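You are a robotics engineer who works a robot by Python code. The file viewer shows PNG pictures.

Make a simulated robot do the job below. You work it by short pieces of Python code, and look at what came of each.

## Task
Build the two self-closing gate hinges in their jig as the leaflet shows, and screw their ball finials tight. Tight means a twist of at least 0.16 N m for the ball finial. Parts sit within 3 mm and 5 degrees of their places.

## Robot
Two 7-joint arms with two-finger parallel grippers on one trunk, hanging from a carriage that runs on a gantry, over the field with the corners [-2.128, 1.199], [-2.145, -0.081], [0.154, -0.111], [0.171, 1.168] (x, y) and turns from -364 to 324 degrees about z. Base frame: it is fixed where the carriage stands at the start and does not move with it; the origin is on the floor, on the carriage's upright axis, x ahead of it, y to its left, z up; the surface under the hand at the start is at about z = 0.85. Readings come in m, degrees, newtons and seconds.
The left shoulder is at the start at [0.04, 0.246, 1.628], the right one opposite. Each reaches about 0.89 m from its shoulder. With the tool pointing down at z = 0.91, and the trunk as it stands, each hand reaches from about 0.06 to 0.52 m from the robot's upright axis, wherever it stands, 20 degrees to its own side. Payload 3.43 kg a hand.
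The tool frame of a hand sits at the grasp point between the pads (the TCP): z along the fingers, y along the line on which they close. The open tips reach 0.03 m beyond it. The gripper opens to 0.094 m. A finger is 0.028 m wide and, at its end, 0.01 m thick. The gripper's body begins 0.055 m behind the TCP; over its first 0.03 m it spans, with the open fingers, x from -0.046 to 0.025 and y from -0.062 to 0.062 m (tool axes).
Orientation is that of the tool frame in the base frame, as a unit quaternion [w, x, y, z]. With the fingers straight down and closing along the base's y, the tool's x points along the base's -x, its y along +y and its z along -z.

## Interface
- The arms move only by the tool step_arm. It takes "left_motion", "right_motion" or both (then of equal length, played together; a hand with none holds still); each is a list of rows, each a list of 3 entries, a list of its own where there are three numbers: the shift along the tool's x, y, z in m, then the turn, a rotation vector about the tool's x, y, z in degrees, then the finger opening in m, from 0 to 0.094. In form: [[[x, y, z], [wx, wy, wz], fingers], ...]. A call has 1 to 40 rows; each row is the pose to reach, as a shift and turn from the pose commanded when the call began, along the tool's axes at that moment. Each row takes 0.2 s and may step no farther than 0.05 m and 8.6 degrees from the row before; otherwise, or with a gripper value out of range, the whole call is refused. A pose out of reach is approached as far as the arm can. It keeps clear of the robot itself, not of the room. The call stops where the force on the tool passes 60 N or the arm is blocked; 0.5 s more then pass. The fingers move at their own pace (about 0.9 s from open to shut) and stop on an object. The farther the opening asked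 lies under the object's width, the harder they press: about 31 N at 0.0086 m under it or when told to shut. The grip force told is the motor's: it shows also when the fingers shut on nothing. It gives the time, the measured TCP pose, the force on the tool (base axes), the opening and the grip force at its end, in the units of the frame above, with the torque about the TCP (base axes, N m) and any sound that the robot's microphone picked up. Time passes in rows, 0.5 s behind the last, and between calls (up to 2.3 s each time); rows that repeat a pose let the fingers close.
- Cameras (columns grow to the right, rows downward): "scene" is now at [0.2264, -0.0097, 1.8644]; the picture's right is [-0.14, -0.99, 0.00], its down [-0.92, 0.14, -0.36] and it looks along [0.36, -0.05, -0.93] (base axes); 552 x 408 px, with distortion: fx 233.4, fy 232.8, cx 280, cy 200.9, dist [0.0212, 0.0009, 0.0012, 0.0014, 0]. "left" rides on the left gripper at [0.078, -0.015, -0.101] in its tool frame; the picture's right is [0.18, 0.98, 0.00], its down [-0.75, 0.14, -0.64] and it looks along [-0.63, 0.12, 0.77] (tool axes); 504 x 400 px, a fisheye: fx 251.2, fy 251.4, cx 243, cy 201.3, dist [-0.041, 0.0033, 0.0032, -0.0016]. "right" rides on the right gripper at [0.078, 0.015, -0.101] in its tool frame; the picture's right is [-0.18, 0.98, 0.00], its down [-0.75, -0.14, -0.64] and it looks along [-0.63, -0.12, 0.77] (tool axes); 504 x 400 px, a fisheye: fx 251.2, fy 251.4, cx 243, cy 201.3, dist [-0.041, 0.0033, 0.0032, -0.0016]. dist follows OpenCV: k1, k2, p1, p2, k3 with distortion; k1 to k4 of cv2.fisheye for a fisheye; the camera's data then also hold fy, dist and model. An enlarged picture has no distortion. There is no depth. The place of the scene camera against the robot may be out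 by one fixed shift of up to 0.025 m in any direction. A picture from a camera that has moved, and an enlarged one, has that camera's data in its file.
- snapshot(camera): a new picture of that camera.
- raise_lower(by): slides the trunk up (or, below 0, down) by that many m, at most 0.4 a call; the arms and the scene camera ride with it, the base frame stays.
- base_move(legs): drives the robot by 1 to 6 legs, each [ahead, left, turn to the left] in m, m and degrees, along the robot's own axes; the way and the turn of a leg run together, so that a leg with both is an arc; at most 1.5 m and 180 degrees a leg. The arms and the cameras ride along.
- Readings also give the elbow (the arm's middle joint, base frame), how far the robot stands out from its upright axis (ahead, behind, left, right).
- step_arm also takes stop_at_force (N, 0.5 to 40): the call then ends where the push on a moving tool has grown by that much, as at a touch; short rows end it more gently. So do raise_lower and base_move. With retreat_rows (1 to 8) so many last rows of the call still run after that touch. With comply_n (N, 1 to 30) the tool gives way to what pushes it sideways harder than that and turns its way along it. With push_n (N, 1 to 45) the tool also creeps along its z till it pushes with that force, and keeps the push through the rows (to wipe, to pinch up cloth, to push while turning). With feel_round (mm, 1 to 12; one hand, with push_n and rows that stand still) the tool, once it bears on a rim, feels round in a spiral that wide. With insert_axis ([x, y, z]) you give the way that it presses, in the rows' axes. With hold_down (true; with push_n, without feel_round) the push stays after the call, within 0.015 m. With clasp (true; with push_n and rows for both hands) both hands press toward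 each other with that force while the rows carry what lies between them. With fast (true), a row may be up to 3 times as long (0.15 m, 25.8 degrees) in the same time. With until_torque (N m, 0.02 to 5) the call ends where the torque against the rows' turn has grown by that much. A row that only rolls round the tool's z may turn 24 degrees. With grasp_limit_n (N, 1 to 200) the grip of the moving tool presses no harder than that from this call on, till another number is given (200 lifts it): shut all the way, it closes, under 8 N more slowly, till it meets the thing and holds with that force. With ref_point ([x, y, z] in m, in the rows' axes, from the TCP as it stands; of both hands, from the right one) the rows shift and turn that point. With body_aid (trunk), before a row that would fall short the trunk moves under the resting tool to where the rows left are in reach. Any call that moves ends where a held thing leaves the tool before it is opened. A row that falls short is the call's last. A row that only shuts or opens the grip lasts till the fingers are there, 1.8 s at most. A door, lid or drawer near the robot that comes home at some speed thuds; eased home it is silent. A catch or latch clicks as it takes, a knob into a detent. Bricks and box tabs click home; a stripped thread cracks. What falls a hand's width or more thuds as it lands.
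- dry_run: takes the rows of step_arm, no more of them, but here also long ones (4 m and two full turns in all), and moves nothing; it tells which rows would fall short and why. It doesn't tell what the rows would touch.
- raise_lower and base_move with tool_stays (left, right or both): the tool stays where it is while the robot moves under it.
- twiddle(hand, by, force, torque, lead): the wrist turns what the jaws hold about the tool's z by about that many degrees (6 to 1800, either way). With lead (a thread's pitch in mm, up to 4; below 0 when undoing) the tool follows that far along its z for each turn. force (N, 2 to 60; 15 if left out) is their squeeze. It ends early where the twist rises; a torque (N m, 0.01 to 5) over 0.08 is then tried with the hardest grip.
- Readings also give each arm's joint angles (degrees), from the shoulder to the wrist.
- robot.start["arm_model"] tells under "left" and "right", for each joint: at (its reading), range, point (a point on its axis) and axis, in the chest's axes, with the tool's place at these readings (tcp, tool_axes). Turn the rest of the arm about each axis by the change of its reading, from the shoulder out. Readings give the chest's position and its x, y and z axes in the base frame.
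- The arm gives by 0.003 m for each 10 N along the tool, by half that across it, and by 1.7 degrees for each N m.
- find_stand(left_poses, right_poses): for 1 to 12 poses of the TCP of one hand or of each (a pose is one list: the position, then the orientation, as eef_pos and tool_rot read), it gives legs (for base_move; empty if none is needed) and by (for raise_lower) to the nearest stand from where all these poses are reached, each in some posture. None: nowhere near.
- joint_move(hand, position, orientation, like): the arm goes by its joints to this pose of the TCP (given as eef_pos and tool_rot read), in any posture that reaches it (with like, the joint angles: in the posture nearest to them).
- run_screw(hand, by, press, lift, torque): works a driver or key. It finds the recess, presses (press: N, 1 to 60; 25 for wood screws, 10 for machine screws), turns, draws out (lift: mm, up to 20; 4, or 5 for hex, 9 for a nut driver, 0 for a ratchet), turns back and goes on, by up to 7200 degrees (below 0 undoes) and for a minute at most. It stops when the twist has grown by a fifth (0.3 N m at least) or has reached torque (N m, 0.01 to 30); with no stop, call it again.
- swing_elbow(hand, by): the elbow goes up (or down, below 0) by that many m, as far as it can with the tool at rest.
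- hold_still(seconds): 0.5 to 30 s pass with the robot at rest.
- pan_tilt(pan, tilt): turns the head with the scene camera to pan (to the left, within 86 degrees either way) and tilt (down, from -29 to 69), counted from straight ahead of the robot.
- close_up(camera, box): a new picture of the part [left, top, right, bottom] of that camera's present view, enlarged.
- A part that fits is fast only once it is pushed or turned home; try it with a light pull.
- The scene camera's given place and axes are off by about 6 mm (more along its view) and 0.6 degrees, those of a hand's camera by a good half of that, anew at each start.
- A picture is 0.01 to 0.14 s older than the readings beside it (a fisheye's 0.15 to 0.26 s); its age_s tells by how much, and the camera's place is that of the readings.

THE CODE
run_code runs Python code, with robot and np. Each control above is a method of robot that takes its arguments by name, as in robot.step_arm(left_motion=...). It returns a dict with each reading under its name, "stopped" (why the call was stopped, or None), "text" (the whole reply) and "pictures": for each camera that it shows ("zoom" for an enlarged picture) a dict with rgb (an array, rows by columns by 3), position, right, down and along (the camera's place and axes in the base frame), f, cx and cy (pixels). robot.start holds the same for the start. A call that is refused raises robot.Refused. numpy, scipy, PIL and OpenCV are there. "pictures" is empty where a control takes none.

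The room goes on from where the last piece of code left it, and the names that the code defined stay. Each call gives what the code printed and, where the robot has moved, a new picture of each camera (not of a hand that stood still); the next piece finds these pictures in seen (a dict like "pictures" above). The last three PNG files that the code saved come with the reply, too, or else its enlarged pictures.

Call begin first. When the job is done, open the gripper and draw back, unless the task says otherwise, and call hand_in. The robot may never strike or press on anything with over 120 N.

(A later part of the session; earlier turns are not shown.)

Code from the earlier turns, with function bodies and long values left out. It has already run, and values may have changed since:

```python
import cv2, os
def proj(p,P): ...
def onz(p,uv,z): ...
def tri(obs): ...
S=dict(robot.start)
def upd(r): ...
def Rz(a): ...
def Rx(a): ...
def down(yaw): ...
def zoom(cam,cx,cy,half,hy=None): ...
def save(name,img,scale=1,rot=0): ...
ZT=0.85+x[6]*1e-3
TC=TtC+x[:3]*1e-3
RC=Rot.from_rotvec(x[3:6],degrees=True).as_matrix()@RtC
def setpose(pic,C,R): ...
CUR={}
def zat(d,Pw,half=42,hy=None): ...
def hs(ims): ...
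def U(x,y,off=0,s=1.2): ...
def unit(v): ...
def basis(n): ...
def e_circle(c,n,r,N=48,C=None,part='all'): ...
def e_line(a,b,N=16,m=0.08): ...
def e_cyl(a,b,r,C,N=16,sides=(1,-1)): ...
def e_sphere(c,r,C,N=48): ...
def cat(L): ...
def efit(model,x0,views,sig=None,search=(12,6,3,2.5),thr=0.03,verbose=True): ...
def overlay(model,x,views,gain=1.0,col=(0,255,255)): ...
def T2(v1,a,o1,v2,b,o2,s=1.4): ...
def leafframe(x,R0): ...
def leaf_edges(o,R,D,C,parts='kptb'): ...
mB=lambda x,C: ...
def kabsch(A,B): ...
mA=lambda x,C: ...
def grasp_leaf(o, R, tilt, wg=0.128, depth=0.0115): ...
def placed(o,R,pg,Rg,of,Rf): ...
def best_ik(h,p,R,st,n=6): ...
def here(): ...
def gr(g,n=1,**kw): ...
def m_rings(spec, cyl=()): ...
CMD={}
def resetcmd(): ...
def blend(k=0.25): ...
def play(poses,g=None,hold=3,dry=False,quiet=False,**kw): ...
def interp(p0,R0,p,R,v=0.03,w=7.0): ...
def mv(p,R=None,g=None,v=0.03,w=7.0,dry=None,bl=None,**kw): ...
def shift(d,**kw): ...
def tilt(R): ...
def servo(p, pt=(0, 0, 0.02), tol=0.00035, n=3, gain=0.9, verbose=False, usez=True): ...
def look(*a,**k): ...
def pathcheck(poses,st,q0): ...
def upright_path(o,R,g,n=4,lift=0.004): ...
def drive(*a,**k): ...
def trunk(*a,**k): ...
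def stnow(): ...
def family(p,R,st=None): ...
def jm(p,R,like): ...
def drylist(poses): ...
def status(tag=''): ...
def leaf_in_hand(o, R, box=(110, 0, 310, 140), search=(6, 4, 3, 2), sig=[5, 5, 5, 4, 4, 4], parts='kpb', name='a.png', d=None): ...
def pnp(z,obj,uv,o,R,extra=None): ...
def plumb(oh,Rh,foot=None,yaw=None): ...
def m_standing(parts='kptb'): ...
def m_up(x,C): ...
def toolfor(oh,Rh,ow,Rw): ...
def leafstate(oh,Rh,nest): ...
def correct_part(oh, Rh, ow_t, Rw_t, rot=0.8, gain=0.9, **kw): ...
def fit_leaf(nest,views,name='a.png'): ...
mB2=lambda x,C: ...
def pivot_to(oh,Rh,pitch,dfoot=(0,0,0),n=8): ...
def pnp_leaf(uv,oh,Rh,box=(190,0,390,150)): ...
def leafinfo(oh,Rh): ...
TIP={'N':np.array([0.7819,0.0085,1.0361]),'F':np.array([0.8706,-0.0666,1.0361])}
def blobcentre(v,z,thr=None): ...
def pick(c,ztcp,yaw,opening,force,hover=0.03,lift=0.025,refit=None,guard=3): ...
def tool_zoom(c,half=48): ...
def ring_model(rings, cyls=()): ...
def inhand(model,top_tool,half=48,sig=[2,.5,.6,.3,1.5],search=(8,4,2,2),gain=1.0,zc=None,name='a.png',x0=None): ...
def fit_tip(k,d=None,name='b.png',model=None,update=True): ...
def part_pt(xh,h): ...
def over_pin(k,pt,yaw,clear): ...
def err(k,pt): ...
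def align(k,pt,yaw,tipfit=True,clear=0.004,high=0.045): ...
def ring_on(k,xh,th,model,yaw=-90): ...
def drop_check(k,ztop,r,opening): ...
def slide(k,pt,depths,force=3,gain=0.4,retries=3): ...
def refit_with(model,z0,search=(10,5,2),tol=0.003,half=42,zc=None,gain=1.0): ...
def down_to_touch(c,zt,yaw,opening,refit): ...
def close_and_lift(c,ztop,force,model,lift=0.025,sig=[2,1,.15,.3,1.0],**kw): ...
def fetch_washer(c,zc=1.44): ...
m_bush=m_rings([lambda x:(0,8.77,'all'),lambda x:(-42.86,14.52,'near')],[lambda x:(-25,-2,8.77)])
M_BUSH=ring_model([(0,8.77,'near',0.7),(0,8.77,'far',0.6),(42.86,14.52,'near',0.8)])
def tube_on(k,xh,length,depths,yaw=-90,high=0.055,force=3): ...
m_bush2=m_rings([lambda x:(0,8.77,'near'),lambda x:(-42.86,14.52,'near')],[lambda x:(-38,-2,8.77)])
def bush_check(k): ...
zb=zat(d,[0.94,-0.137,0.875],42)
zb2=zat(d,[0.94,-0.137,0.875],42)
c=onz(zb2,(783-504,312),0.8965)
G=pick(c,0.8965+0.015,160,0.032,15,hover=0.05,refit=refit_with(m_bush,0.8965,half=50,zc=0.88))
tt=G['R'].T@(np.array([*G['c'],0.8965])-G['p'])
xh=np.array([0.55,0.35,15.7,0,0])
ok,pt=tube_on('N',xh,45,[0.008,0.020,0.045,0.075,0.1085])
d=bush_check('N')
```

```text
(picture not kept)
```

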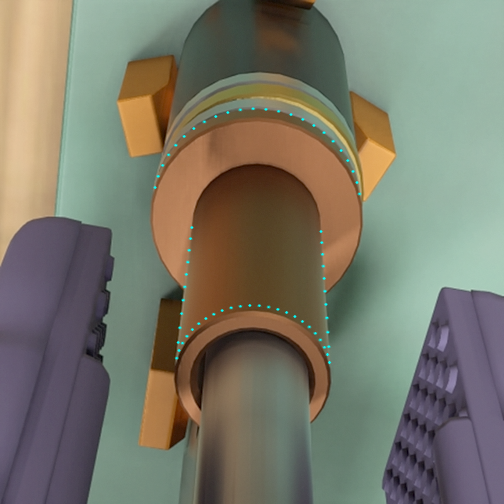

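```python
mv([0.80,0.0,1.16],down(-90),quiet=True)
drive(0.155,0.15,-65); assert not S['stopped']
trunk(1.54); assert not S['stopped']
Rs=Rx(-50)@down(-90); print(Rs[:,2],Rs[:,0])
mv([0.83,0.19,1.08],Rs); mv([0.83,0.17,1.02],Rs); ds=look()
sv={k:zat(ds,[*TIP[k][:2],0.935],42) for k in'NF'}
ims=[]
for k in'NF':
    im=(255*(sv[k]['rgb']/255.)**(1/1.3)).astype(np.uint8)
    for zz in(0.9083,0.9113,0.9158,0.9188,0.9215,0.9638):
        Pp,_=e_circle(np.array([*TIP[k][:2],zz]),[0,0,1],0.0147 if zz<0.95 else 0.0088,16,ds['position'],'near')
        for u in proj(sv[k],Pp): cv2.circle(im,(int(round(u[0]*16)),int(round(u[1]*16))),10,(0,255,255),-1,cv2.LINE_AA,4)
    ims.append(np.rot90(im,2))
save('a.png',hs(ims),1.5)
```

```text
stand [0.1606, 0.1479, -64.6] [0.1544, 0.1502, 1.5884]
drive F [-0.1, 0.1, 0.5] T [0.0, 0.04, 0.0] gap 0.0362 ff 0.1 p [0.7621, 0.3959, 1.1592] q [14, 115, -97, 106, -7, 8, 74] 
chest [0.1548, 0.1508, 1.5422]
trunk F [-0.6, -0.2, 0.0] T [0.0, -0.01, -0.01] gap 0.0362 ff 0.1 p [0.7608, 0.3953, 1.1102] q [13, 115, -97, 106, -7, 8, 74] 
[ 0.     -0.766  -0.6428] [-0.      0.6428 -0.766 ]
mv F [-0.6, 0.2, 0.4] T [0.02, 0.01, 0.0] gap 0.0362 ff 0.0 p [0.8285, 0.1912, 1.08] q [26, 92, -112, 79, 46, 28, 82] 
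mv F [0.0, -0.9, 0.6] T [0.02, 0.02, -0.02] gap 0.0362 ff 0.1 p [0.8305, 0.1724, 1.0204] q [23, 80, -111, 66, 51, 26, 87] 
look n 201 med 0.12 corr [ 1.18 -0.38  1.66 -0.07  0.02 -0.05] sig [0.06 0.05 0.04] p [0.8323 0.1706 1.021 ] z [ 0.0011 -0.7666 -0.6421] yaw -90.22
at 693 s; pictures: scene, right, left, z.png, a.png
```

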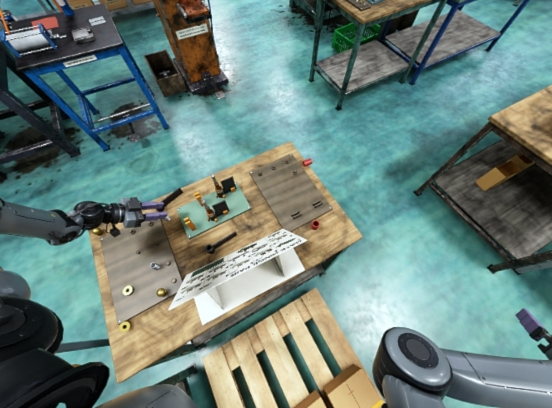

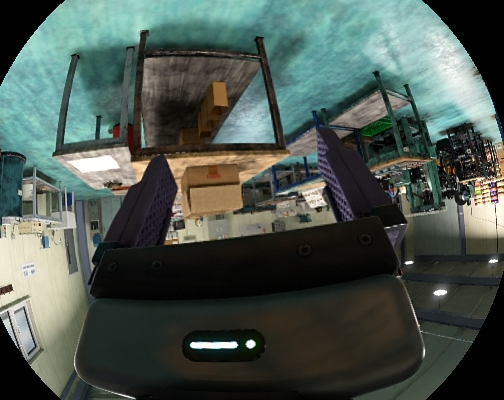

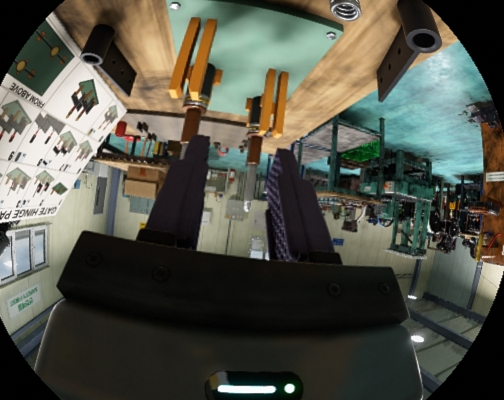

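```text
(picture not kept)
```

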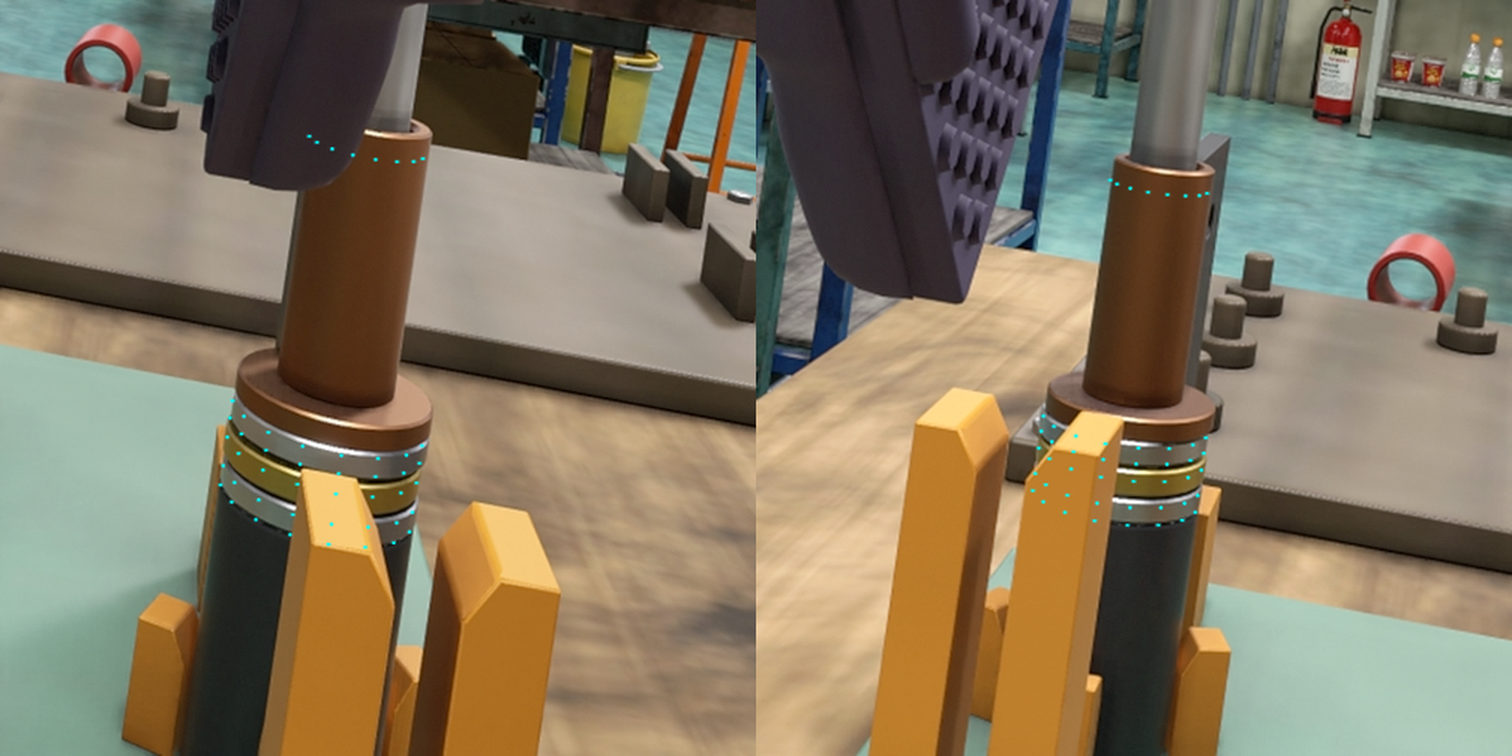

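```python
S2side=zat(ds,[0.96,0.16,0.875],60); S1side=zat(ds,[0.66,0.03,0.875],50)
mv([0.86,0.19,1.10],Rs,quiet=True)
mv([0.93,0.15,1.03],down(-90)); e1=look(); S2a=zat(e1,[0.965,0.15,0.885],70); SPa=zat(e1,[0.884,0.19,0.875],42)
mv([0.93,0.15,1.03],down(180)); e2=look(); S2b=zat(e2,[0.965,0.15,0.885],95); SPb=zat(e2,[0.884,0.19,0.875],42)
mv([0.80,0.14,1.11],down(180),quiet=True)
mv([0.66,0.05,1.10],down(180),quiet=True); mv([0.655,0.04,1.03],down(180)); e3=look(); S1b=zat(e3,[0.66,0.025,0.885],80)
mv([0.665,0.04,1.03],down(-90)); e4=look(); S1a=zat(e4,[0.66,0.025,0.885],70)
save('a.png',np.vstack([hs([S2a['rgb'],S2b['rgb'],S2side['rgb']]),hs([S1a['rgb'],S1b['rgb'],S1side['rgb']])]),1.0)
```

```text
mv F [-0.6, -0.2, 0.3] T [0.05, 0.01, 0.01] gap 0.0362 ff 0.0 p [0.9307, 0.1503, 1.0315] q [46, 73, -83, 53, -54, 11, 47] 
look n 283 med 0.08 corr [-0.07 -0.2  -0.22  0.04  0.1   0.05] sig [0.05 0.06 0.05] p [0.9304 0.1496 1.0308] z [-0.0059 -0.0031 -1.    ] yaw -90.06
mv F [0.0, 0.8, 0.1] T [-0.04, 0.03, 0.03] gap 0.0362 ff 0.1 p [0.9304, 0.1512, 1.0314] q [58, 73, -102, 56, -48, 15, -36] 
look n 245 med 0.11 corr [-0.2  -1.53  0.12 -0.03 -0.   -0.13] sig [0.05 0.03 0.05] p [0.9307 0.1494 1.0312] z [ 0.0004  0.0012 -1.    ] yaw 179.97
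mv F [-0.3, -0.8, -0.2] T [0.02, 0.0, 0.02] gap 0.0362 ff 0.0 p [0.6549, 0.0408, 1.0307] q [60, 73, -103, 108, -52, -20, 4] 
look n 369 med 0.07 corr [ 1.14 -0.91  0.67 -0.01  0.01  0.  ] sig [0.08 0.05 0.03] p [0.657  0.0397 1.0311] z [-0.      0.0019 -1.    ] yaw -179.85
mv F [-0.2, -0.7, 0.2] T [0.0, -0.03, 0.0] gap 0.0362 ff 0.2 p [0.6644, 0.0404, 1.03] q [53, 74, -94, 106, -54, -20, 91] 
look n 378 med 0.09 corr [ 0.72 -0.24  0.97 -0.11 -0.08  0.03] sig [0.04 0.05 0.04] p [0.665  0.0393 1.0303] z [-0.0008  0.0014 -1.    ] yaw -89.88
at 709 s; pictures: scene, left, z.png, a.png
```

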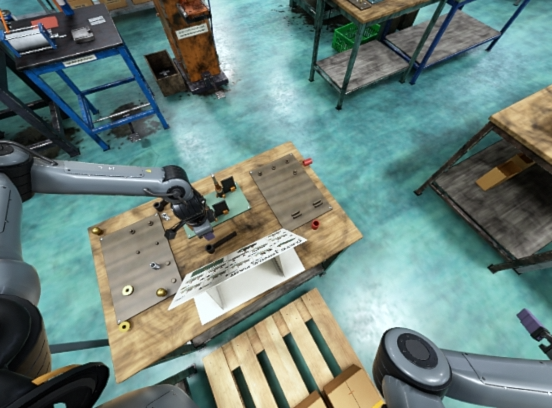

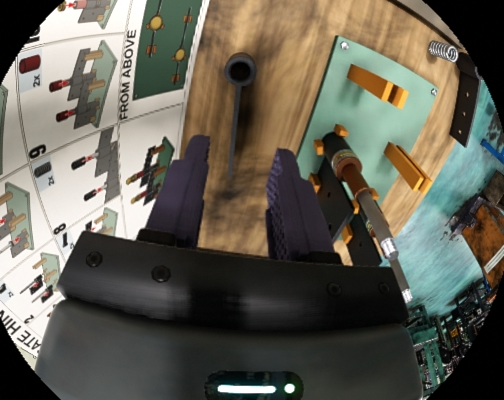

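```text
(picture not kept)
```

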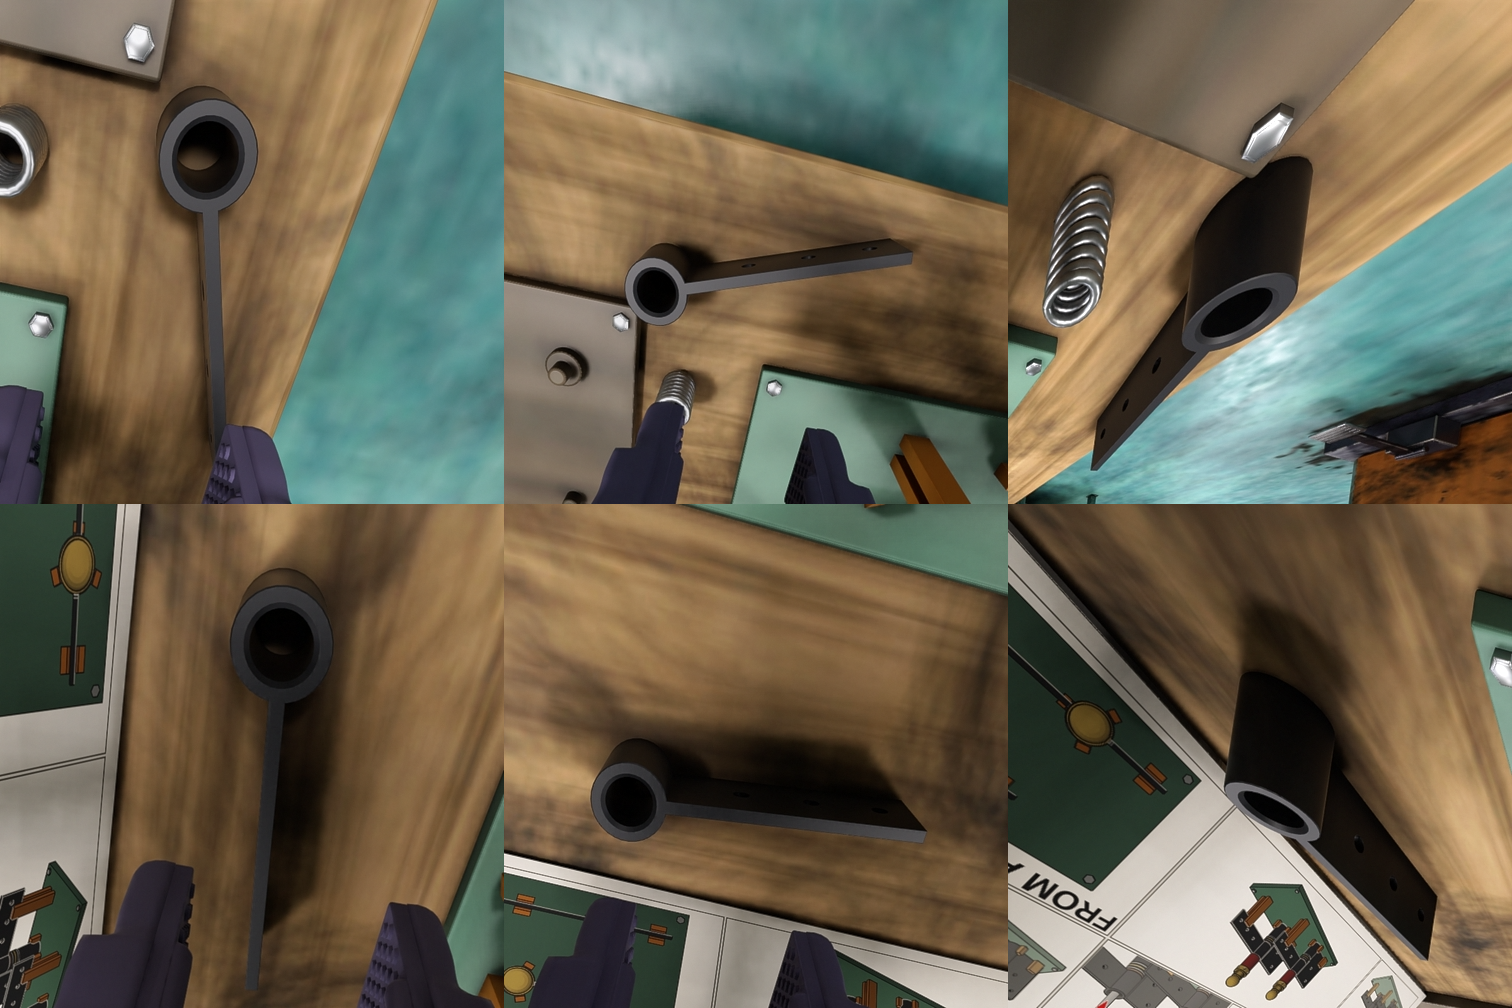

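```python
def strap_edges(o,R,D,C,parts='ritef'):
    # o: centre of the knuckle's top; R columns: along strap, normal, up
    Ro,Ri,Ln,t,hp_=np.array(D)*1e-3; u,v,w=R.T; L=[]; sg=np.sign((C-o)@v)
    if 'r' in parts:
        Pp,T=e_circle(o,w,Ro,48); a=np.linspace(0.3,2*np.pi-0.3,44); L.append((o+Ro*(np.outer(np.cos(a),u)+np.outer(np.sin(a),v)),np.outer(-np.sin(a),u)+np.outer(np.cos(a),v)))
    if 'i' in parts: L.append(e_circle(o,w,Ri,40))
    if 't' in parts: L+=[e_line(o+u*0.018+v*t,o+u*Ln+v*t,20),e_line(o+u*0.018-v*t,o+u*Ln-v*t,20)]
    if 'e' in parts: L.append(e_line(o+u*Ln-v*t,o+u*Ln+v*t,3,0.3))
    if 'f' in parts: L.append(e_line(o+u*Ln+v*t*sg,o+u*Ln+v*t*sg-w*hp_,8))
    if 'b' in parts: L.append(e_line(o+u*0.06+v*t*sg-w*hp_,o+u*Ln+v*t*sg-w*hp_,10))
    return cat(L)
k2,_r=tri([(S2a,(209,155)),(S2b,(656-504,291))]); k1,_r1=tri([(S1a,(281,644-504)),(S1b,(628-504,801-504))]); print(k2,_r,k1,_r1)
t2=onz(S2b,(912-504,259),k2[2]); t1=onz(S1b,(924-504,836-504),k1[2]); print(t2,np.linalg.norm(t2-k2),t1,np.linalg.norm(t1-k1))
m_st=lambda x,C: strap_edges(np.array(x[:3])*1e-3,Rz(x[3]),x[4:9],C,'rite')
XS={}
for n,k,t,vs in(('2',k2,t2,[S2a,S2b]),('1',k1,t1,[S1a,S1b])):
    XS[n]=efit(m_st,[*k*1e3,np.degrees(np.arctan2((t-k)[1],(t-k)[0])),14.5,10.8,np.linalg.norm(t-k)*1e3,2.5,40],vs,search=(4,3,2,2),thr=0.02)
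save('a.png',np.vstack([overlay(m_st,XS['2'],[S2a,S2b],1.4),overlay(m_st,XS['1'],[S1a,S1b],1.4)]))
# bottom of the plate's far end
x=XS['2']; E=x[:3]*1e-3+Rz(x[3])@np.array([x[6]*1e-3,0.0025,0]); print('end corner at table:',proj(S2b,[*E[:2],ZT])+[504,0],'seen (893,239)')
x=XS['1']; E=x[:3]*1e-3+Rz(x[3])@np.array([x[6]*1e-3,0.0025,0]); print('end corner at table:',proj(S1b,[*E[:2],ZT])+[504,504],'seen (891,789)')
```

```text
[0.9463 0.1939 0.8914] [0.3 0.3] [0.658  0.0723 0.8914] [0.02 0.02]
[0.9813 0.0783 0.8914] 0.12076409473091086 [ 0.6671 -0.0478  0.8914] 0.12053602862588894
fit [946.02 193.5  894.05 -72.5   14.49  10.85 119.64   2.47  40.  ] sd [ 0.02  0.02  0.11  0.04  0.02  0.02  0.3   0.04 50.  ] n 252 / 254 med px 0.15 inl 0.90
fit [657.97  72.   894.14 -85.37  14.7   10.85 119.25   2.44  40.  ] sd [ 0.03  0.03  0.1   0.04  0.03  0.03  0.26  0.04 50.  ] n 253 / 254 med px 0.18 inl 0.98
end corner at table: [889.4583 237.7967] seen (893,239)
end corner at table: [900.0181 799.0577] seen (891,789)
at 709 s; pictures: a.png
```

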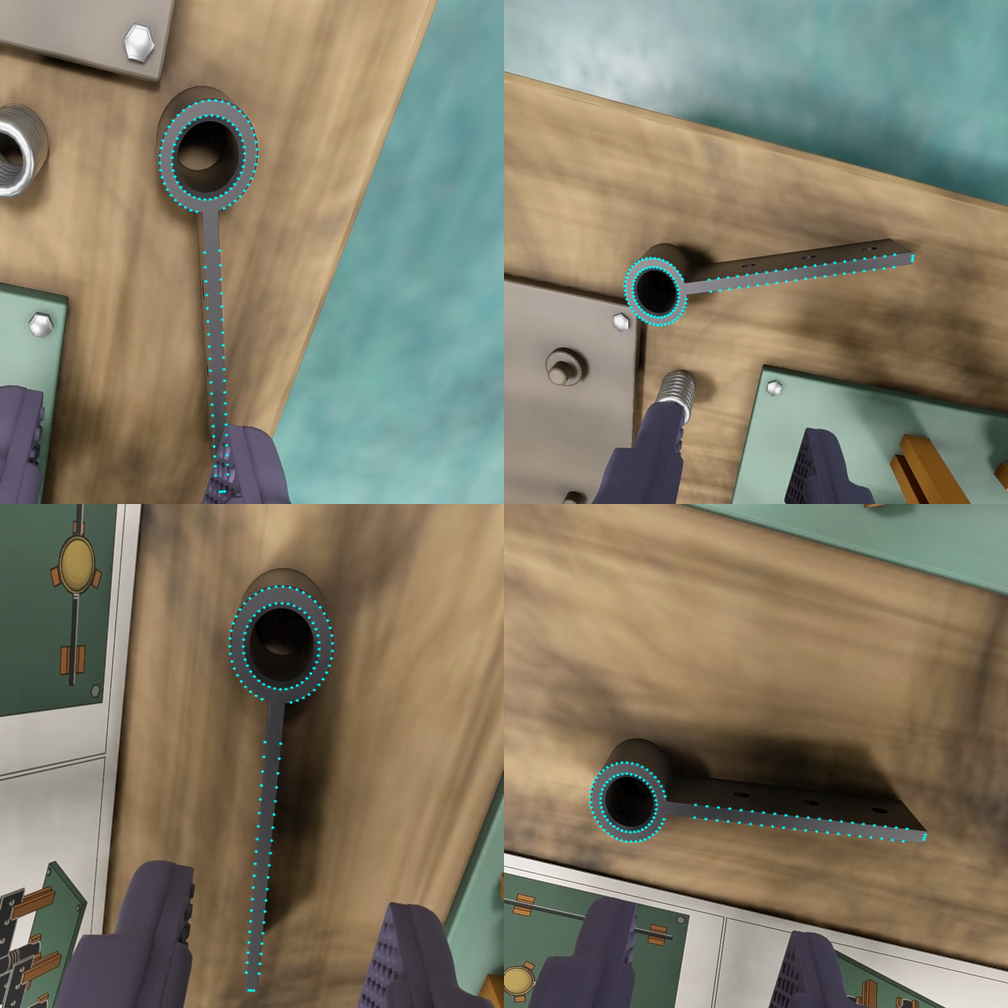

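```python
SD=[14.6,10.85,119.5,2.46,42.3]
def strap_hand(oh,Rh,sig=[2,.5,.2,.3,1.5,.5],name='a.png',parts='rit'):
    z=setpose(dict(zoom('left',240,95,85)),TC,RC)
    def m(x,C):
        Pp,T=strap_edges(*leafframe(x,Rh),[14.6,10.85,32,2.46,42.3],C,parts); return Pp,T
    x=efit(m,np.r_[oh*1e3,0,0,0],[z],sig=sig,search=(8,4,2,2),thr=0.02); save(name,overlay(m,x,[z],1.4),1.1); return leafframe(x,Rh)
def fetch_strap(x):
    o=x[:3]*1e-3; Rw=Rz(x[3]); c=o+Rw[:,0]*0.045
    G=pick(c,0.902,x[3],0.022,200,hover=0.045,lift=0)
    oh=G['R'].T@(o-G['p']); Rh=G['R'].T@Rw; print(oh*1e3,G['gap'])
    oh,Rh=strap_hand(oh,Rh,name='b.png')
    shift([0,0,0.025],v=0.005)
    return strap_hand(oh,Rh)
gr(0.022,grasp_limit_n=200)
ohS,RhS=fetch_strap(XS['1'])
```

```text
grip F [1.1, -0.2, 0.3] T [-0.01, -0.02, -0.02] gap 0.022 ff 0.1 p [0.6644, 0.0404, 1.0299] q [53, 74, -94, 106, -54, -20, 91] 
  err [-1.43  0.06  0.49] z [-0.0016  0.0007 -1.    ] n 220
  err [0.16 0.79 0.24] z [-0.0009 -0.0006 -1.    ] n 219
  err [ 0.58 -0.01 -1.17] z [-0.0023  0.0008 -1.    ] n 132
  err [ 0.14 -0.11  0.28] z [-0.0016  0.0005 -1.    ] n 131
grip F [0.4, 0.0, 0.4] T [0.06, -0.03, 0.01] gap 0.0046 ff 31.0 p [0.6598, 0.0262, 0.9026] q [43, 58, -98, 83, -39, -18, 88] 
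look n 146 med 0.06 corr [ 0.94  0.7   0.02  0.02  0.01 -0.01] sig [0.04 0.05 0.05] p [0.6608 0.0266 0.9025] z [-0.0007  0.0005 -1.    ] yaw -85.44
[45.4444  0.796   8.38  ] 0.0046
fit [45.63  0.3   8.34 -0.05  0.1   0.2 ] sd [0.04 0.03 0.15 0.27 0.6  0.14] n 114 / 124 med px 0.35 inl 0.88
mv F [0.5, 0.3, -2.6] T [-0.02, 0.01, 0.01] gap 0.0046 ff 30.6 p [0.6607, 0.0287, 0.9262] q [45, 61, -97, 88, -42, -19, 89] 
fit [45.72  0.25  8.09  0.02  0.22 -0.13] sd [0.04 0.03 0.15 0.26 0.52 0.11] n 108 / 124 med px 0.25 inl 0.88
at 721 s; pictures: scene, left, z.png, b.png, a.png
```

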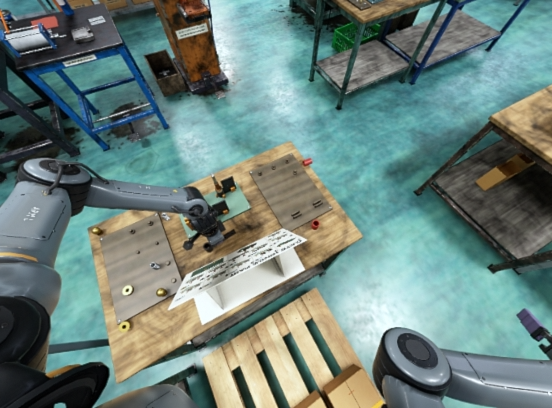

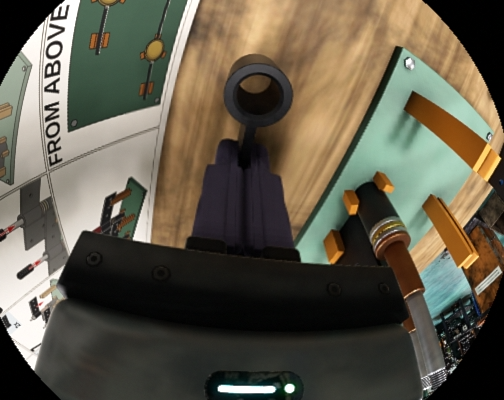

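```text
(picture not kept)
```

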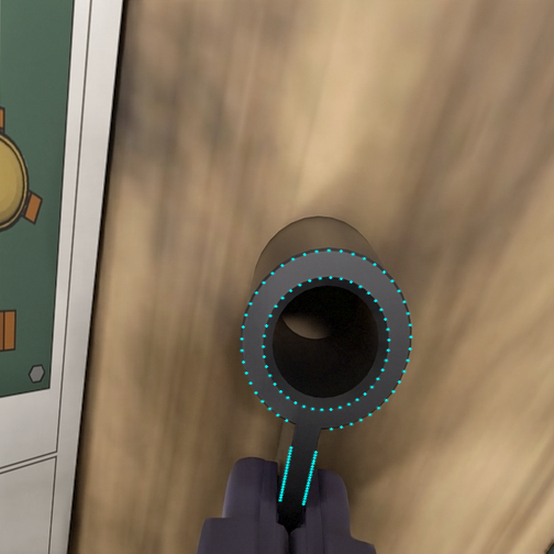

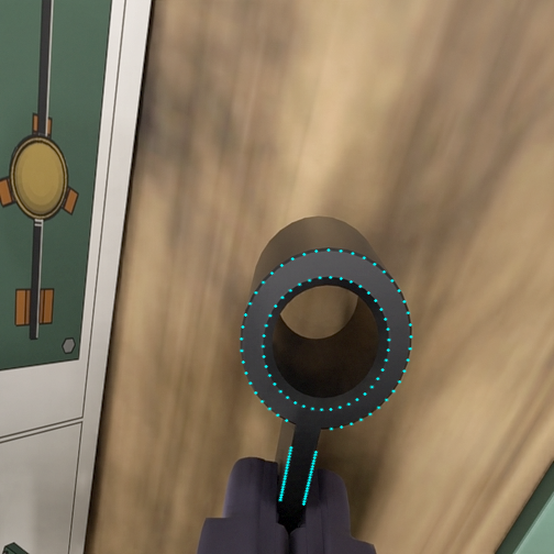

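```python
FORK={'F':np.array([0.8719,0.023]),'N':np.array([0.7834,0.099])}
def strap_err(k,oh,Rh):
    if CUR.get('t')!=S['time']: look(verbose=False)
    o=CUR['p']+CUR['R']@oh; Rw=CUR['R']@Rh; b=o-Rw[:,2]*0.0423; u=-CUR['R'][:,0]; f=b+u*0.09
    print('  bore',((b-TIP[k])*1e3).round(2),'z %.4f'%b[2],'fork dx %.2f'%((f[0]-FORK[k][0])*1e3),'axis',Rw[:,2].round(4),'n',CUR['n']); return b-TIP[k]
ptS=ohS-RhS[:,2]*0.0423; print(ptS*1e3)
mv([*CMD['p'][:2],1.135],quiet=True)
mv([0.72,0.04,1.135],down(180),quiet=True)
mv([0.80,0.0,1.135],down(89.2),quiet=True)
mv(*over_pin('F',ptS,89.2,0.04)); mv(*over_pin('F',ptS,89.2,0.010),v=0.008,bl=True)
e=strap_err('F',ohS,RhS)
shift([-0.7*e[0],-0.7*e[1],-0.005],v=0.003,quiet=True); e=strap_err('F',ohS,RhS)
ohS2,RhS2=strap_hand(ohS,RhS)
```

```text
[45.933   0.2983 50.3864]
mv F [0.4, 1.2, -3.1] T [0.06, 0.0, -0.01] gap 0.0046 ff 31.3 p [0.8704, -0.0197, 1.126] q [71, 67, -91, 68, -71, 0, -115] 
mv F [0.2, 0.4, -3.1] T [0.06, 0.05, -0.03] gap 0.0046 ff 31.4 p [0.8703, -0.0199, 1.0953] q [68, 64, -92, 64, -67, 1, -116] 
  bore [-0.96 -0.81  9.42] z 1.0455 fork dx -1.26 axis [0.0014 0.0032 1.    ] n 435
  bore [ 0.12 -0.17  4.64] z 1.0407 fork dx -0.20 axis [0.0013 0.0034 1.    ] n 420
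fit [45.85  0.14  7.85 -0.01  0.38 -0.02] sd [0.04 0.03 0.14 0.27 0.51 0.1 ] n 118 / 124 med px 0.26 inl 0.82
at 734 s; pictures: scene, left, z.png, a.png
```

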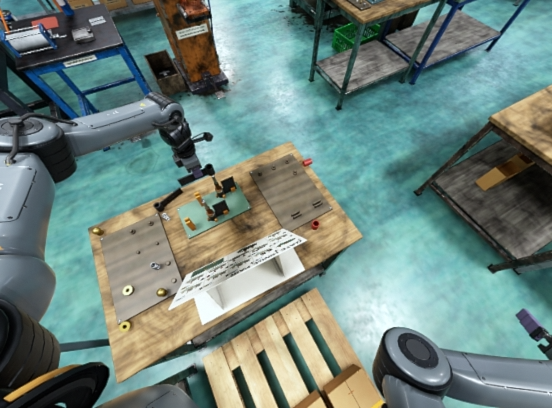

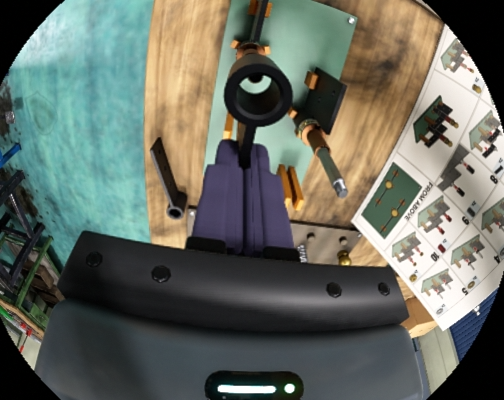

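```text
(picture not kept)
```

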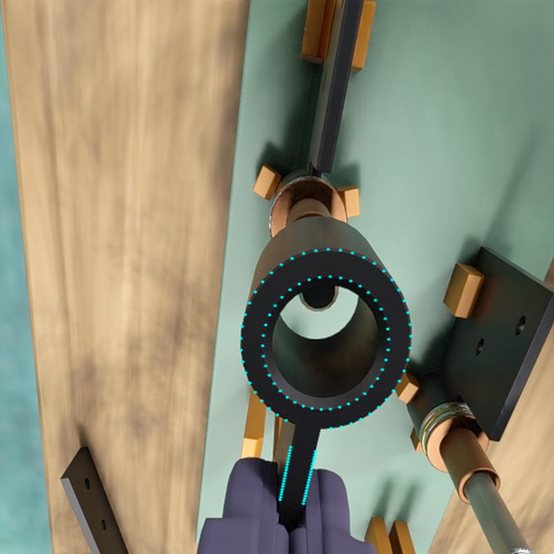

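```python
def strap_down(k,oh,Rh,zs,force=4):
    e=strap_err(k,oh,Rh)
    for z_ in zs:
        dz=z_-(TIP[k][2]+e[2])
        shift([-0.5*e[0],-0.5*e[1],dz],v=0.004 if z_>0.97 else 0.002,stop_at_force=force); st=S['stopped']; e=strap_err(k,oh,Rh)
        if st: return False
    return True
ok=strap_down('F',ohS,RhS,[1.02,0.98,0.972,0.950])
ohS2,RhS2=strap_hand(ohS,RhS)
```

```text
bore [ 0.12 -0.17  4.64] z 1.0407 fork dx -0.20 axis [0.0013 0.0034 1.    ] n 420
mv F [0.3, 0.2, -3.3] T [0.02, -0.01, 0.02] gap 0.0046 ff 31.3 p [0.8705, -0.0188, 1.0712] q [66, 62, -92, 61, -64, 2, -117] 
  bore [ -0.21   0.43 -15.64] z 1.0205 fork dx -0.51 axis [0.001  0.0035 1.    ] n 399
mv F [0.0, -0.1, -1.8] T [0.03, 0.0, -0.01] gap 0.0046 ff 31.0 p [0.871, -0.0185, 1.0301] q [62, 58, -93, 54, -59, 4, -119] 
  bore [  0.2   -0.39 -55.57] z 0.9805 fork dx -0.10 axis [0.0012 0.003  1.    ] n 338
mv F [-0.7, 0.2, -3.9] T [0.04, -0.02, 0.03] gap 0.0046 ff 31.1 p [0.8724, -0.0205, 1.0225] q [61, 57, -94, 52, -58, 4, -119] 
  bore [  0.66  -0.2  -65.11] z 0.9710 fork dx 0.36 axis [0.0018 0.0027 1.    ] n 328
mv F [-0.5, 0.8, -3.6] T [0.04, -0.02, 0.03] gap 0.0046 ff 31.3 p [0.8713, -0.019, 1.0014] q [59, 54, -94, 48, -56, 6, -120] 
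  bore [ -0.3    0.08 -84.98] z 0.9511 fork dx -0.63 axis [0.0017 0.0022 1.    ] n 303
fit [45.81  0.17  7.89  0.01  0.79 -0.04] sd [0.04 0.03 0.14 0.28 0.62 0.12] n 104 / 124 med px 0.24 inl 0.69
at 743 s; pictures: scene, left, z.png, a.png
```

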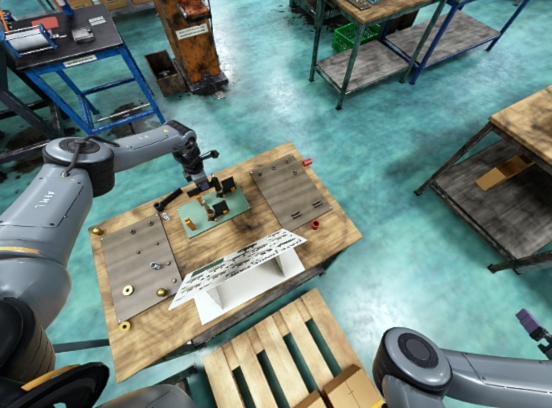

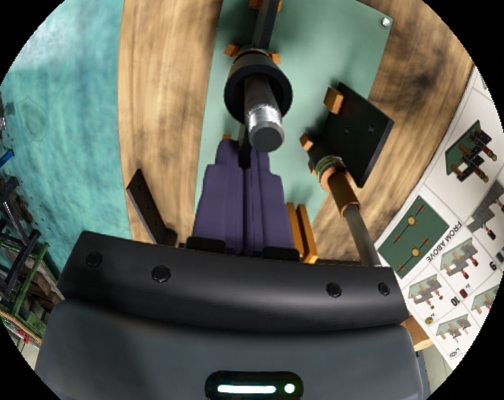

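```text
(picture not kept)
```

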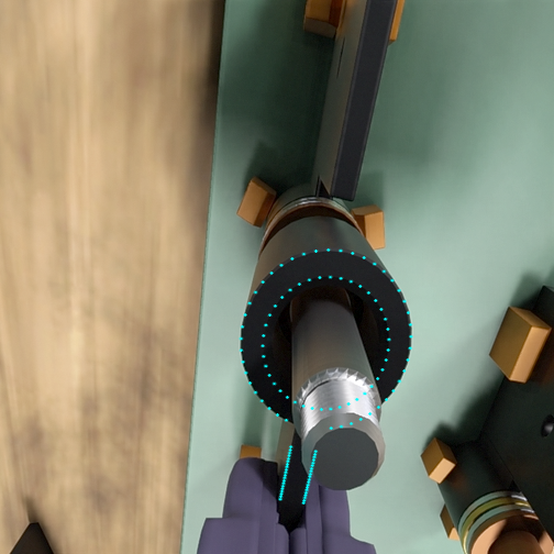

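```python
ok=strap_down('F',ohS,RhS,[0.937,0.921],force=5)
upd(robot.hold_still(seconds=0.6)); status()
ohS2,RhS2=strap_hand(ohS,RhS)
```

```text
bore [ -0.3    0.08 -84.98] z 0.9511 fork dx -0.63 axis [0.0017 0.0022 1.    ] n 303
mv F [0.6, -0.4, -3.2] T [0.03, 0.01, -0.02] gap 0.0046 ff 30.9 p [0.8712, -0.0193, 0.9874] q [58, 52, -95, 43, -54, 7, -121] 
  bore [  0.38  -0.14 -99.45] z 0.9367 fork dx 0.10 axis [0.002  0.0022 1.    ] n 278
mv F [-0.9, 0.9, -1.9] T [-0.05, 0.01, -0.06] gap 0.0046 ff 31.0 p [0.8712, -0.0208, 0.977] q [57, 50, -95, 40, -54, 8, -122] STOP stopped in row 7 (left hand): the force on the tool changed by as much as was asked; the comman
  bore [   0.11   -0.87 -109.38] z 0.9267 fork dx -0.13 axis [0.0026 0.0035 1.    ] n 259
 F [-1.9, 0.7, -2.5] T [-0.02, 0.04, -0.03] gap 0.0046 ff 31.0 p [0.8712, -0.0208, 0.977] q [57, 50, -95, 40, -54, 8, -122] 
fit [45.83  0.21  7.95  0.   -0.08 -3.34] sd [0.04 0.03 0.14 0.27 0.6  0.13] n 88 / 124 med px 0.41 inl 0.69
at 748 s; pictures: scene, left, z.png, a.png
```

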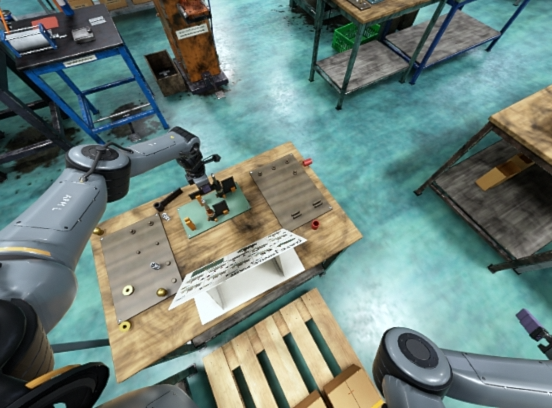

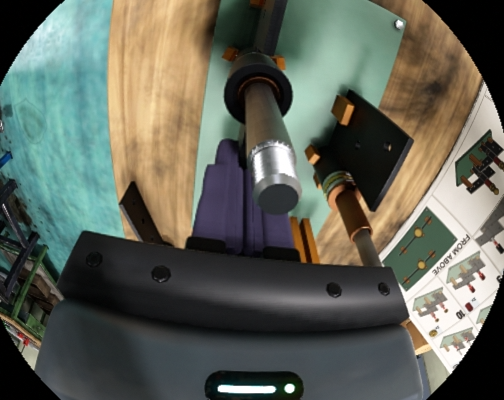

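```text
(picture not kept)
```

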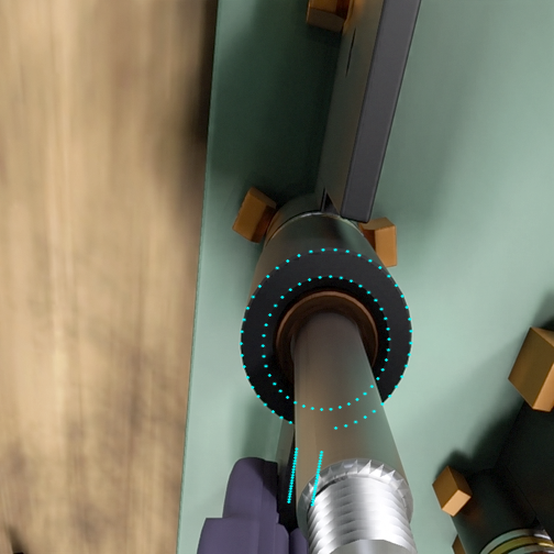

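```python
def strap_check(k,name='a.png'):
    d=look(verbose=False); z=zat(d,[*(TIP[k][:2]+[0,0.01]),0.968],70)
    m=lambda x,C: cat([e_circle(np.array(x[:3])*1e-3,[0,0,1],0.0146,48,C,'near'),e_circle(np.array(x[:3])*1e-3,[0,0,1],0.01085,48,C,'near')])
    x=efit(m,[*TIP[k][:2]*1e3,968.5],[z],sig=[1,1,3],search=(6,3,2),thr=0.02); save(name,overlay(m,x,[z],1.5),1.1); return x
x=strap_check('F','b.png')
gr(0.02,n=3); x=strap_check('F')
shift([0,0,0.03],v=0.006); shift([0,0,1.10-CMD['p'][2]],v=0.012,quiet=True)
```

```text
fit [871.21 -67.6  970.91] sd [0.04 0.05 0.31] n 45 / 48 med px 0.62 inl 0.64
grip F [0.1, 0.0, -0.3] T [0.01, -0.01, -0.01] gap 0.0199 ff 0.1 p [0.872, -0.021, 0.9768] q [57, 49, -95, 40, -54, 9, -122] 
fit [870.77 -65.97 971.69] sd [0.04 0.05 0.34] n 36 / 48 med px 0.48 inl 0.78
mv F [-0.5, -0.3, -1.4] T [-0.02, 0.01, 0.0] gap 0.0199 ff 0.0 p [0.8703, -0.0201, 1.0073] q [59, 55, -94, 49, -56, 5, -120]
at 753 s; pictures: scene, left, b.png, z.png, a.png
```

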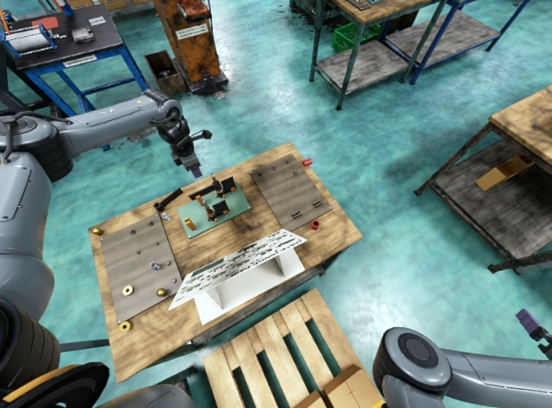

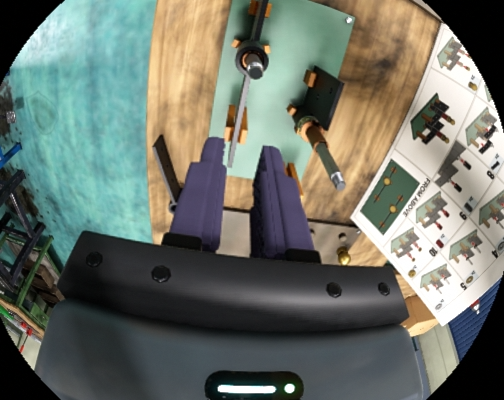

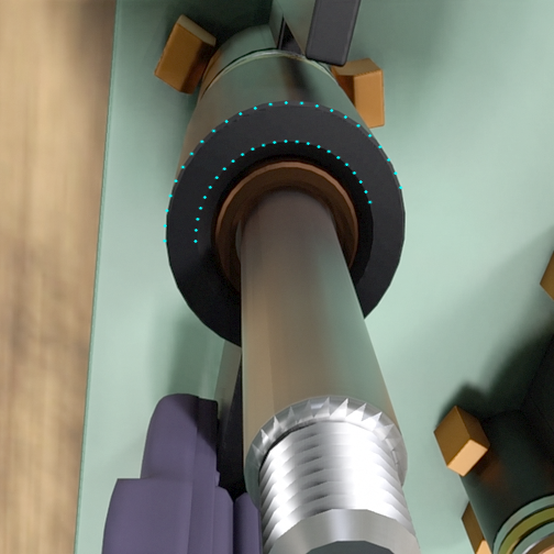

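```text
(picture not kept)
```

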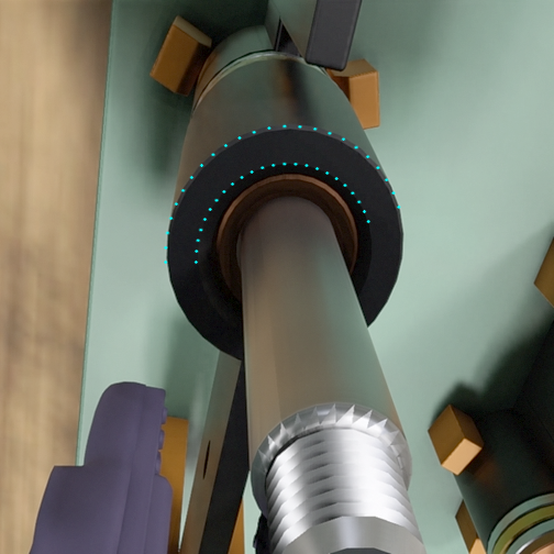

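```python
mv([0.89,0.08,1.12],down(180),quiet=True)
mv([0.93,0.15,1.12],down(-72.5),quiet=True)
r=upd(robot.raise_lower(by=-0.09)); status(); resetcmd(); assert not S['stopped']
gr(0.022,grasp_limit_n=200)
ohS,RhS=fetch_strap(XS['2']); os.remove('b.png')
```

```text
F [-1.1, -1.0, -0.5] T [0.0, 0.0, 0.0] gap 0.0199 ff 0.0 p [0.9313, 0.15, 1.0303] q [49, 83, -74, 66, -65, 6, 65] 
grip F [0.5, -0.5, 0.2] T [0.01, 0.03, -0.02] gap 0.0245 ff 0.1 p [0.9308, 0.1499, 1.0291] q [49, 83, -74, 66, -65, 6, 65] 
  err [ 1.52 -0.87 -0.77] z [ 0.0005  0.0032 -1.    ] n 161
  err [-0.25  1.69 -0.01] z [ 0.0006  0.0011 -1.    ] n 157
  err [-0.56  1.8   0.49] z [ 0.0001  0.0027 -1.    ] n 64
  err [-0.67  1.33  0.56] z [ 0.      0.0027 -1.    ] n 62
  err [ 0.37 -0.56 -0.66] z [ 0.0004  0.0032 -1.    ] n 72
grip F [0.1, -0.6, 0.1] T [0.04, -0.01, -0.04] gap 0.0047 ff 31.2 p [0.9585, 0.1523, 0.9003] q [48, 54, -89, 18, -54, 23, 53] 
look n 76 med 0.07 corr [-0.24 -0.8   1.35 -0.04 -0.01 -0.01] sig [0.05 0.05 0.07] p [0.9591 0.1512 0.9022] z [ 0.0011  0.0027 -1.    ] yaw -72.42
[44.2643  0.2949  8.2445] 0.0047
fit [44.48  0.26  8.   -0.05  0.22  0.14] sd [0.04 0.03 0.15 0.27 0.51 0.09] n 124 / 124 med px 0.32 inl 0.93
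mv F [0.4, -0.8, -4.1] T [0.02, -0.02, 0.03] gap 0.0047 ff 31.0 p [0.9587, 0.1542, 0.9272] q [46, 63, -78, 32, -58, 13, 52] 
fit [44.55  0.21  7.75 -0.02  0.4  -0.1 ] sd [0.04 0.03 0.14 0.26 0.48 0.09] n 124 / 124 med px 0.28 inl 0.93
at 774 s; pictures: scene, right, left, z.png, a.png
```

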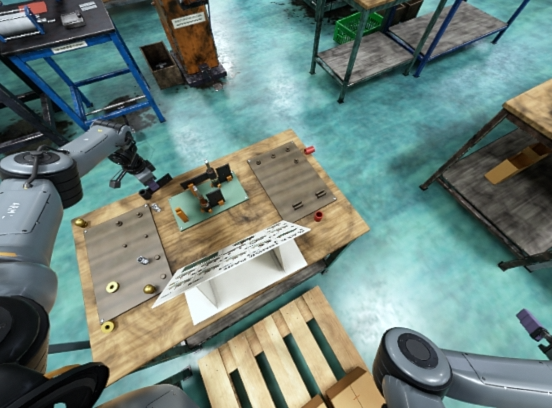

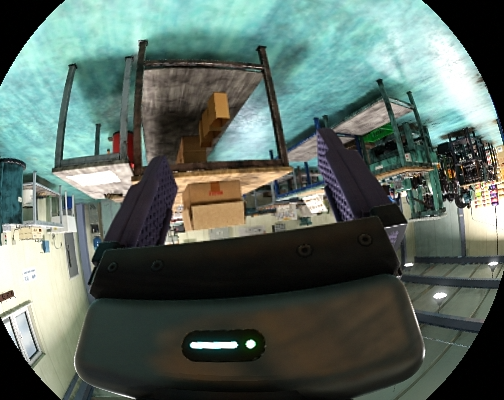

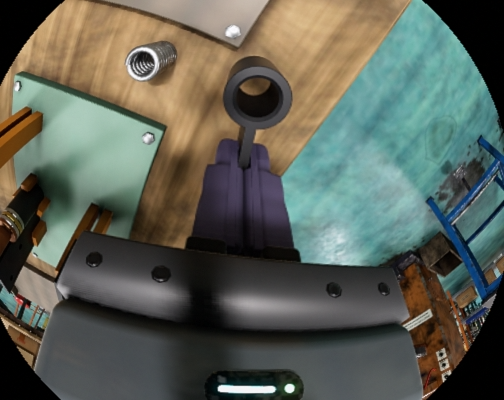

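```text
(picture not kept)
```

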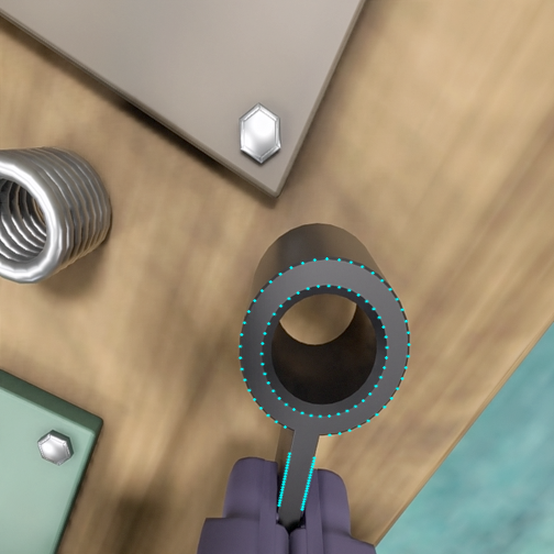

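```python
ptS=ohS-RhS[:,2]*0.0423
trunk(1.56); assert not S['stopped']
mv([*CMD['p'][:2],1.135],quiet=True)
mv([0.86,0.12,1.135],down(180),quiet=True)
mv([0.80,0.07,1.135],down(89.2),quiet=True)
mv(*over_pin('N',ptS,89.2,0.04)); mv(*over_pin('N',ptS,89.2,0.010),v=0.008,bl=True)
e=strap_err('N',ohS,RhS)
shift([-0.7*e[0],-0.7*e[1],-0.005],v=0.003,quiet=True); e=strap_err('N',ohS,RhS); assert np.linalg.norm(e[:2])<0.002
ok=strap_down('N',ohS,RhS,[1.02,0.98,0.972,0.950])
ohS2,RhS2=strap_hand(ohS,RhS)
```

```text
chest [0.1552, 0.15, 1.5604]
trunk F [0.2, 0.5, -4.2] T [-0.04, 0.02, -0.01] gap 0.0047 ff 30.8 p [0.9581, 0.1543, 1.0339] q [47, 63, -80, 32, -58, 14, 53] 
mv F [0.0, 0.3, -3.0] T [0.06, 0.0, 0.02] gap 0.0047 ff 30.7 p [0.7824, 0.0536, 1.1258] q [48, 82, -74, 96, -66, -8, -104] 
mv F [0.0, 0.3, -3.0] T [0.03, 0.0, -0.01] gap 0.0047 ff 31.0 p [0.7813, 0.0534, 1.0959] q [46, 79, -75, 94, -61, -9, -105] 
  bore [ 0.83 -1.15 10.71] z 1.0468 fork dx 0.43 axis [-0.0053  0.0112  0.9999] n 500
  bore [ 0.26 -0.62  5.79] z 1.0419 fork dx -0.12 axis [-0.0046  0.0113  0.9999] n 495
  bore [ 0.26 -0.62  5.79] z 1.0419 fork dx -0.12 axis [-0.0046  0.0113  0.9999] n 495
mv F [-0.4, 0.3, -3.7] T [-0.01, 0.0, 0.01] gap 0.0047 ff 31.4 p [0.7826, 0.0554, 1.0698] q [43, 77, -76, 90, -58, -10, -107] 
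  bore [  0.49   0.13 -16.16] z 1.0199 fork dx 0.11 axis [-0.0047  0.0111  0.9999] n 479
mv F [0.1, 0.2, -4.0] T [0.02, 0.04, 0.02] gap 0.0047 ff 31.0 p [0.7815, 0.0545, 1.0306] q [41, 73, -78, 85, -53, -10, -109] 
  bore [  0.23   0.82 -56.09] z 0.9800 fork dx -0.13 axis [-0.0045  0.0116  0.9999] n 404
mv F [0.4, 0.4, -3.7] T [-0.02, 0.03, -0.02] gap 0.0047 ff 31.4 p [0.7829, 0.0567, 1.023] q [40, 72, -78, 83, -52, -10, -110] 
  bore [  0.2    0.22 -63.87] z 0.9722 fork dx -0.18 axis [-0.0048  0.0115  0.9999] n 397
mv F [0.5, 0.0, -3.8] T [0.02, 0.01, -0.03] gap 0.0047 ff 30.9 p [0.7819, 0.0545, 0.9999] q [39, 70, -78, 80, -50, -9, -111] 
  bore [  0.01   0.28 -85.96] z 0.9501 fork dx -0.37 axis [-0.0048  0.0119  0.9999] n 338
fit [44.67  0.15  7.6  -0.05  0.66 -0.22] sd [0.04 0.03 0.13 0.27 0.58 0.13] n 98 / 124 med px 0.26 inl 0.69
at 798 s; pictures: scene, right, left, z.png, a.png
```

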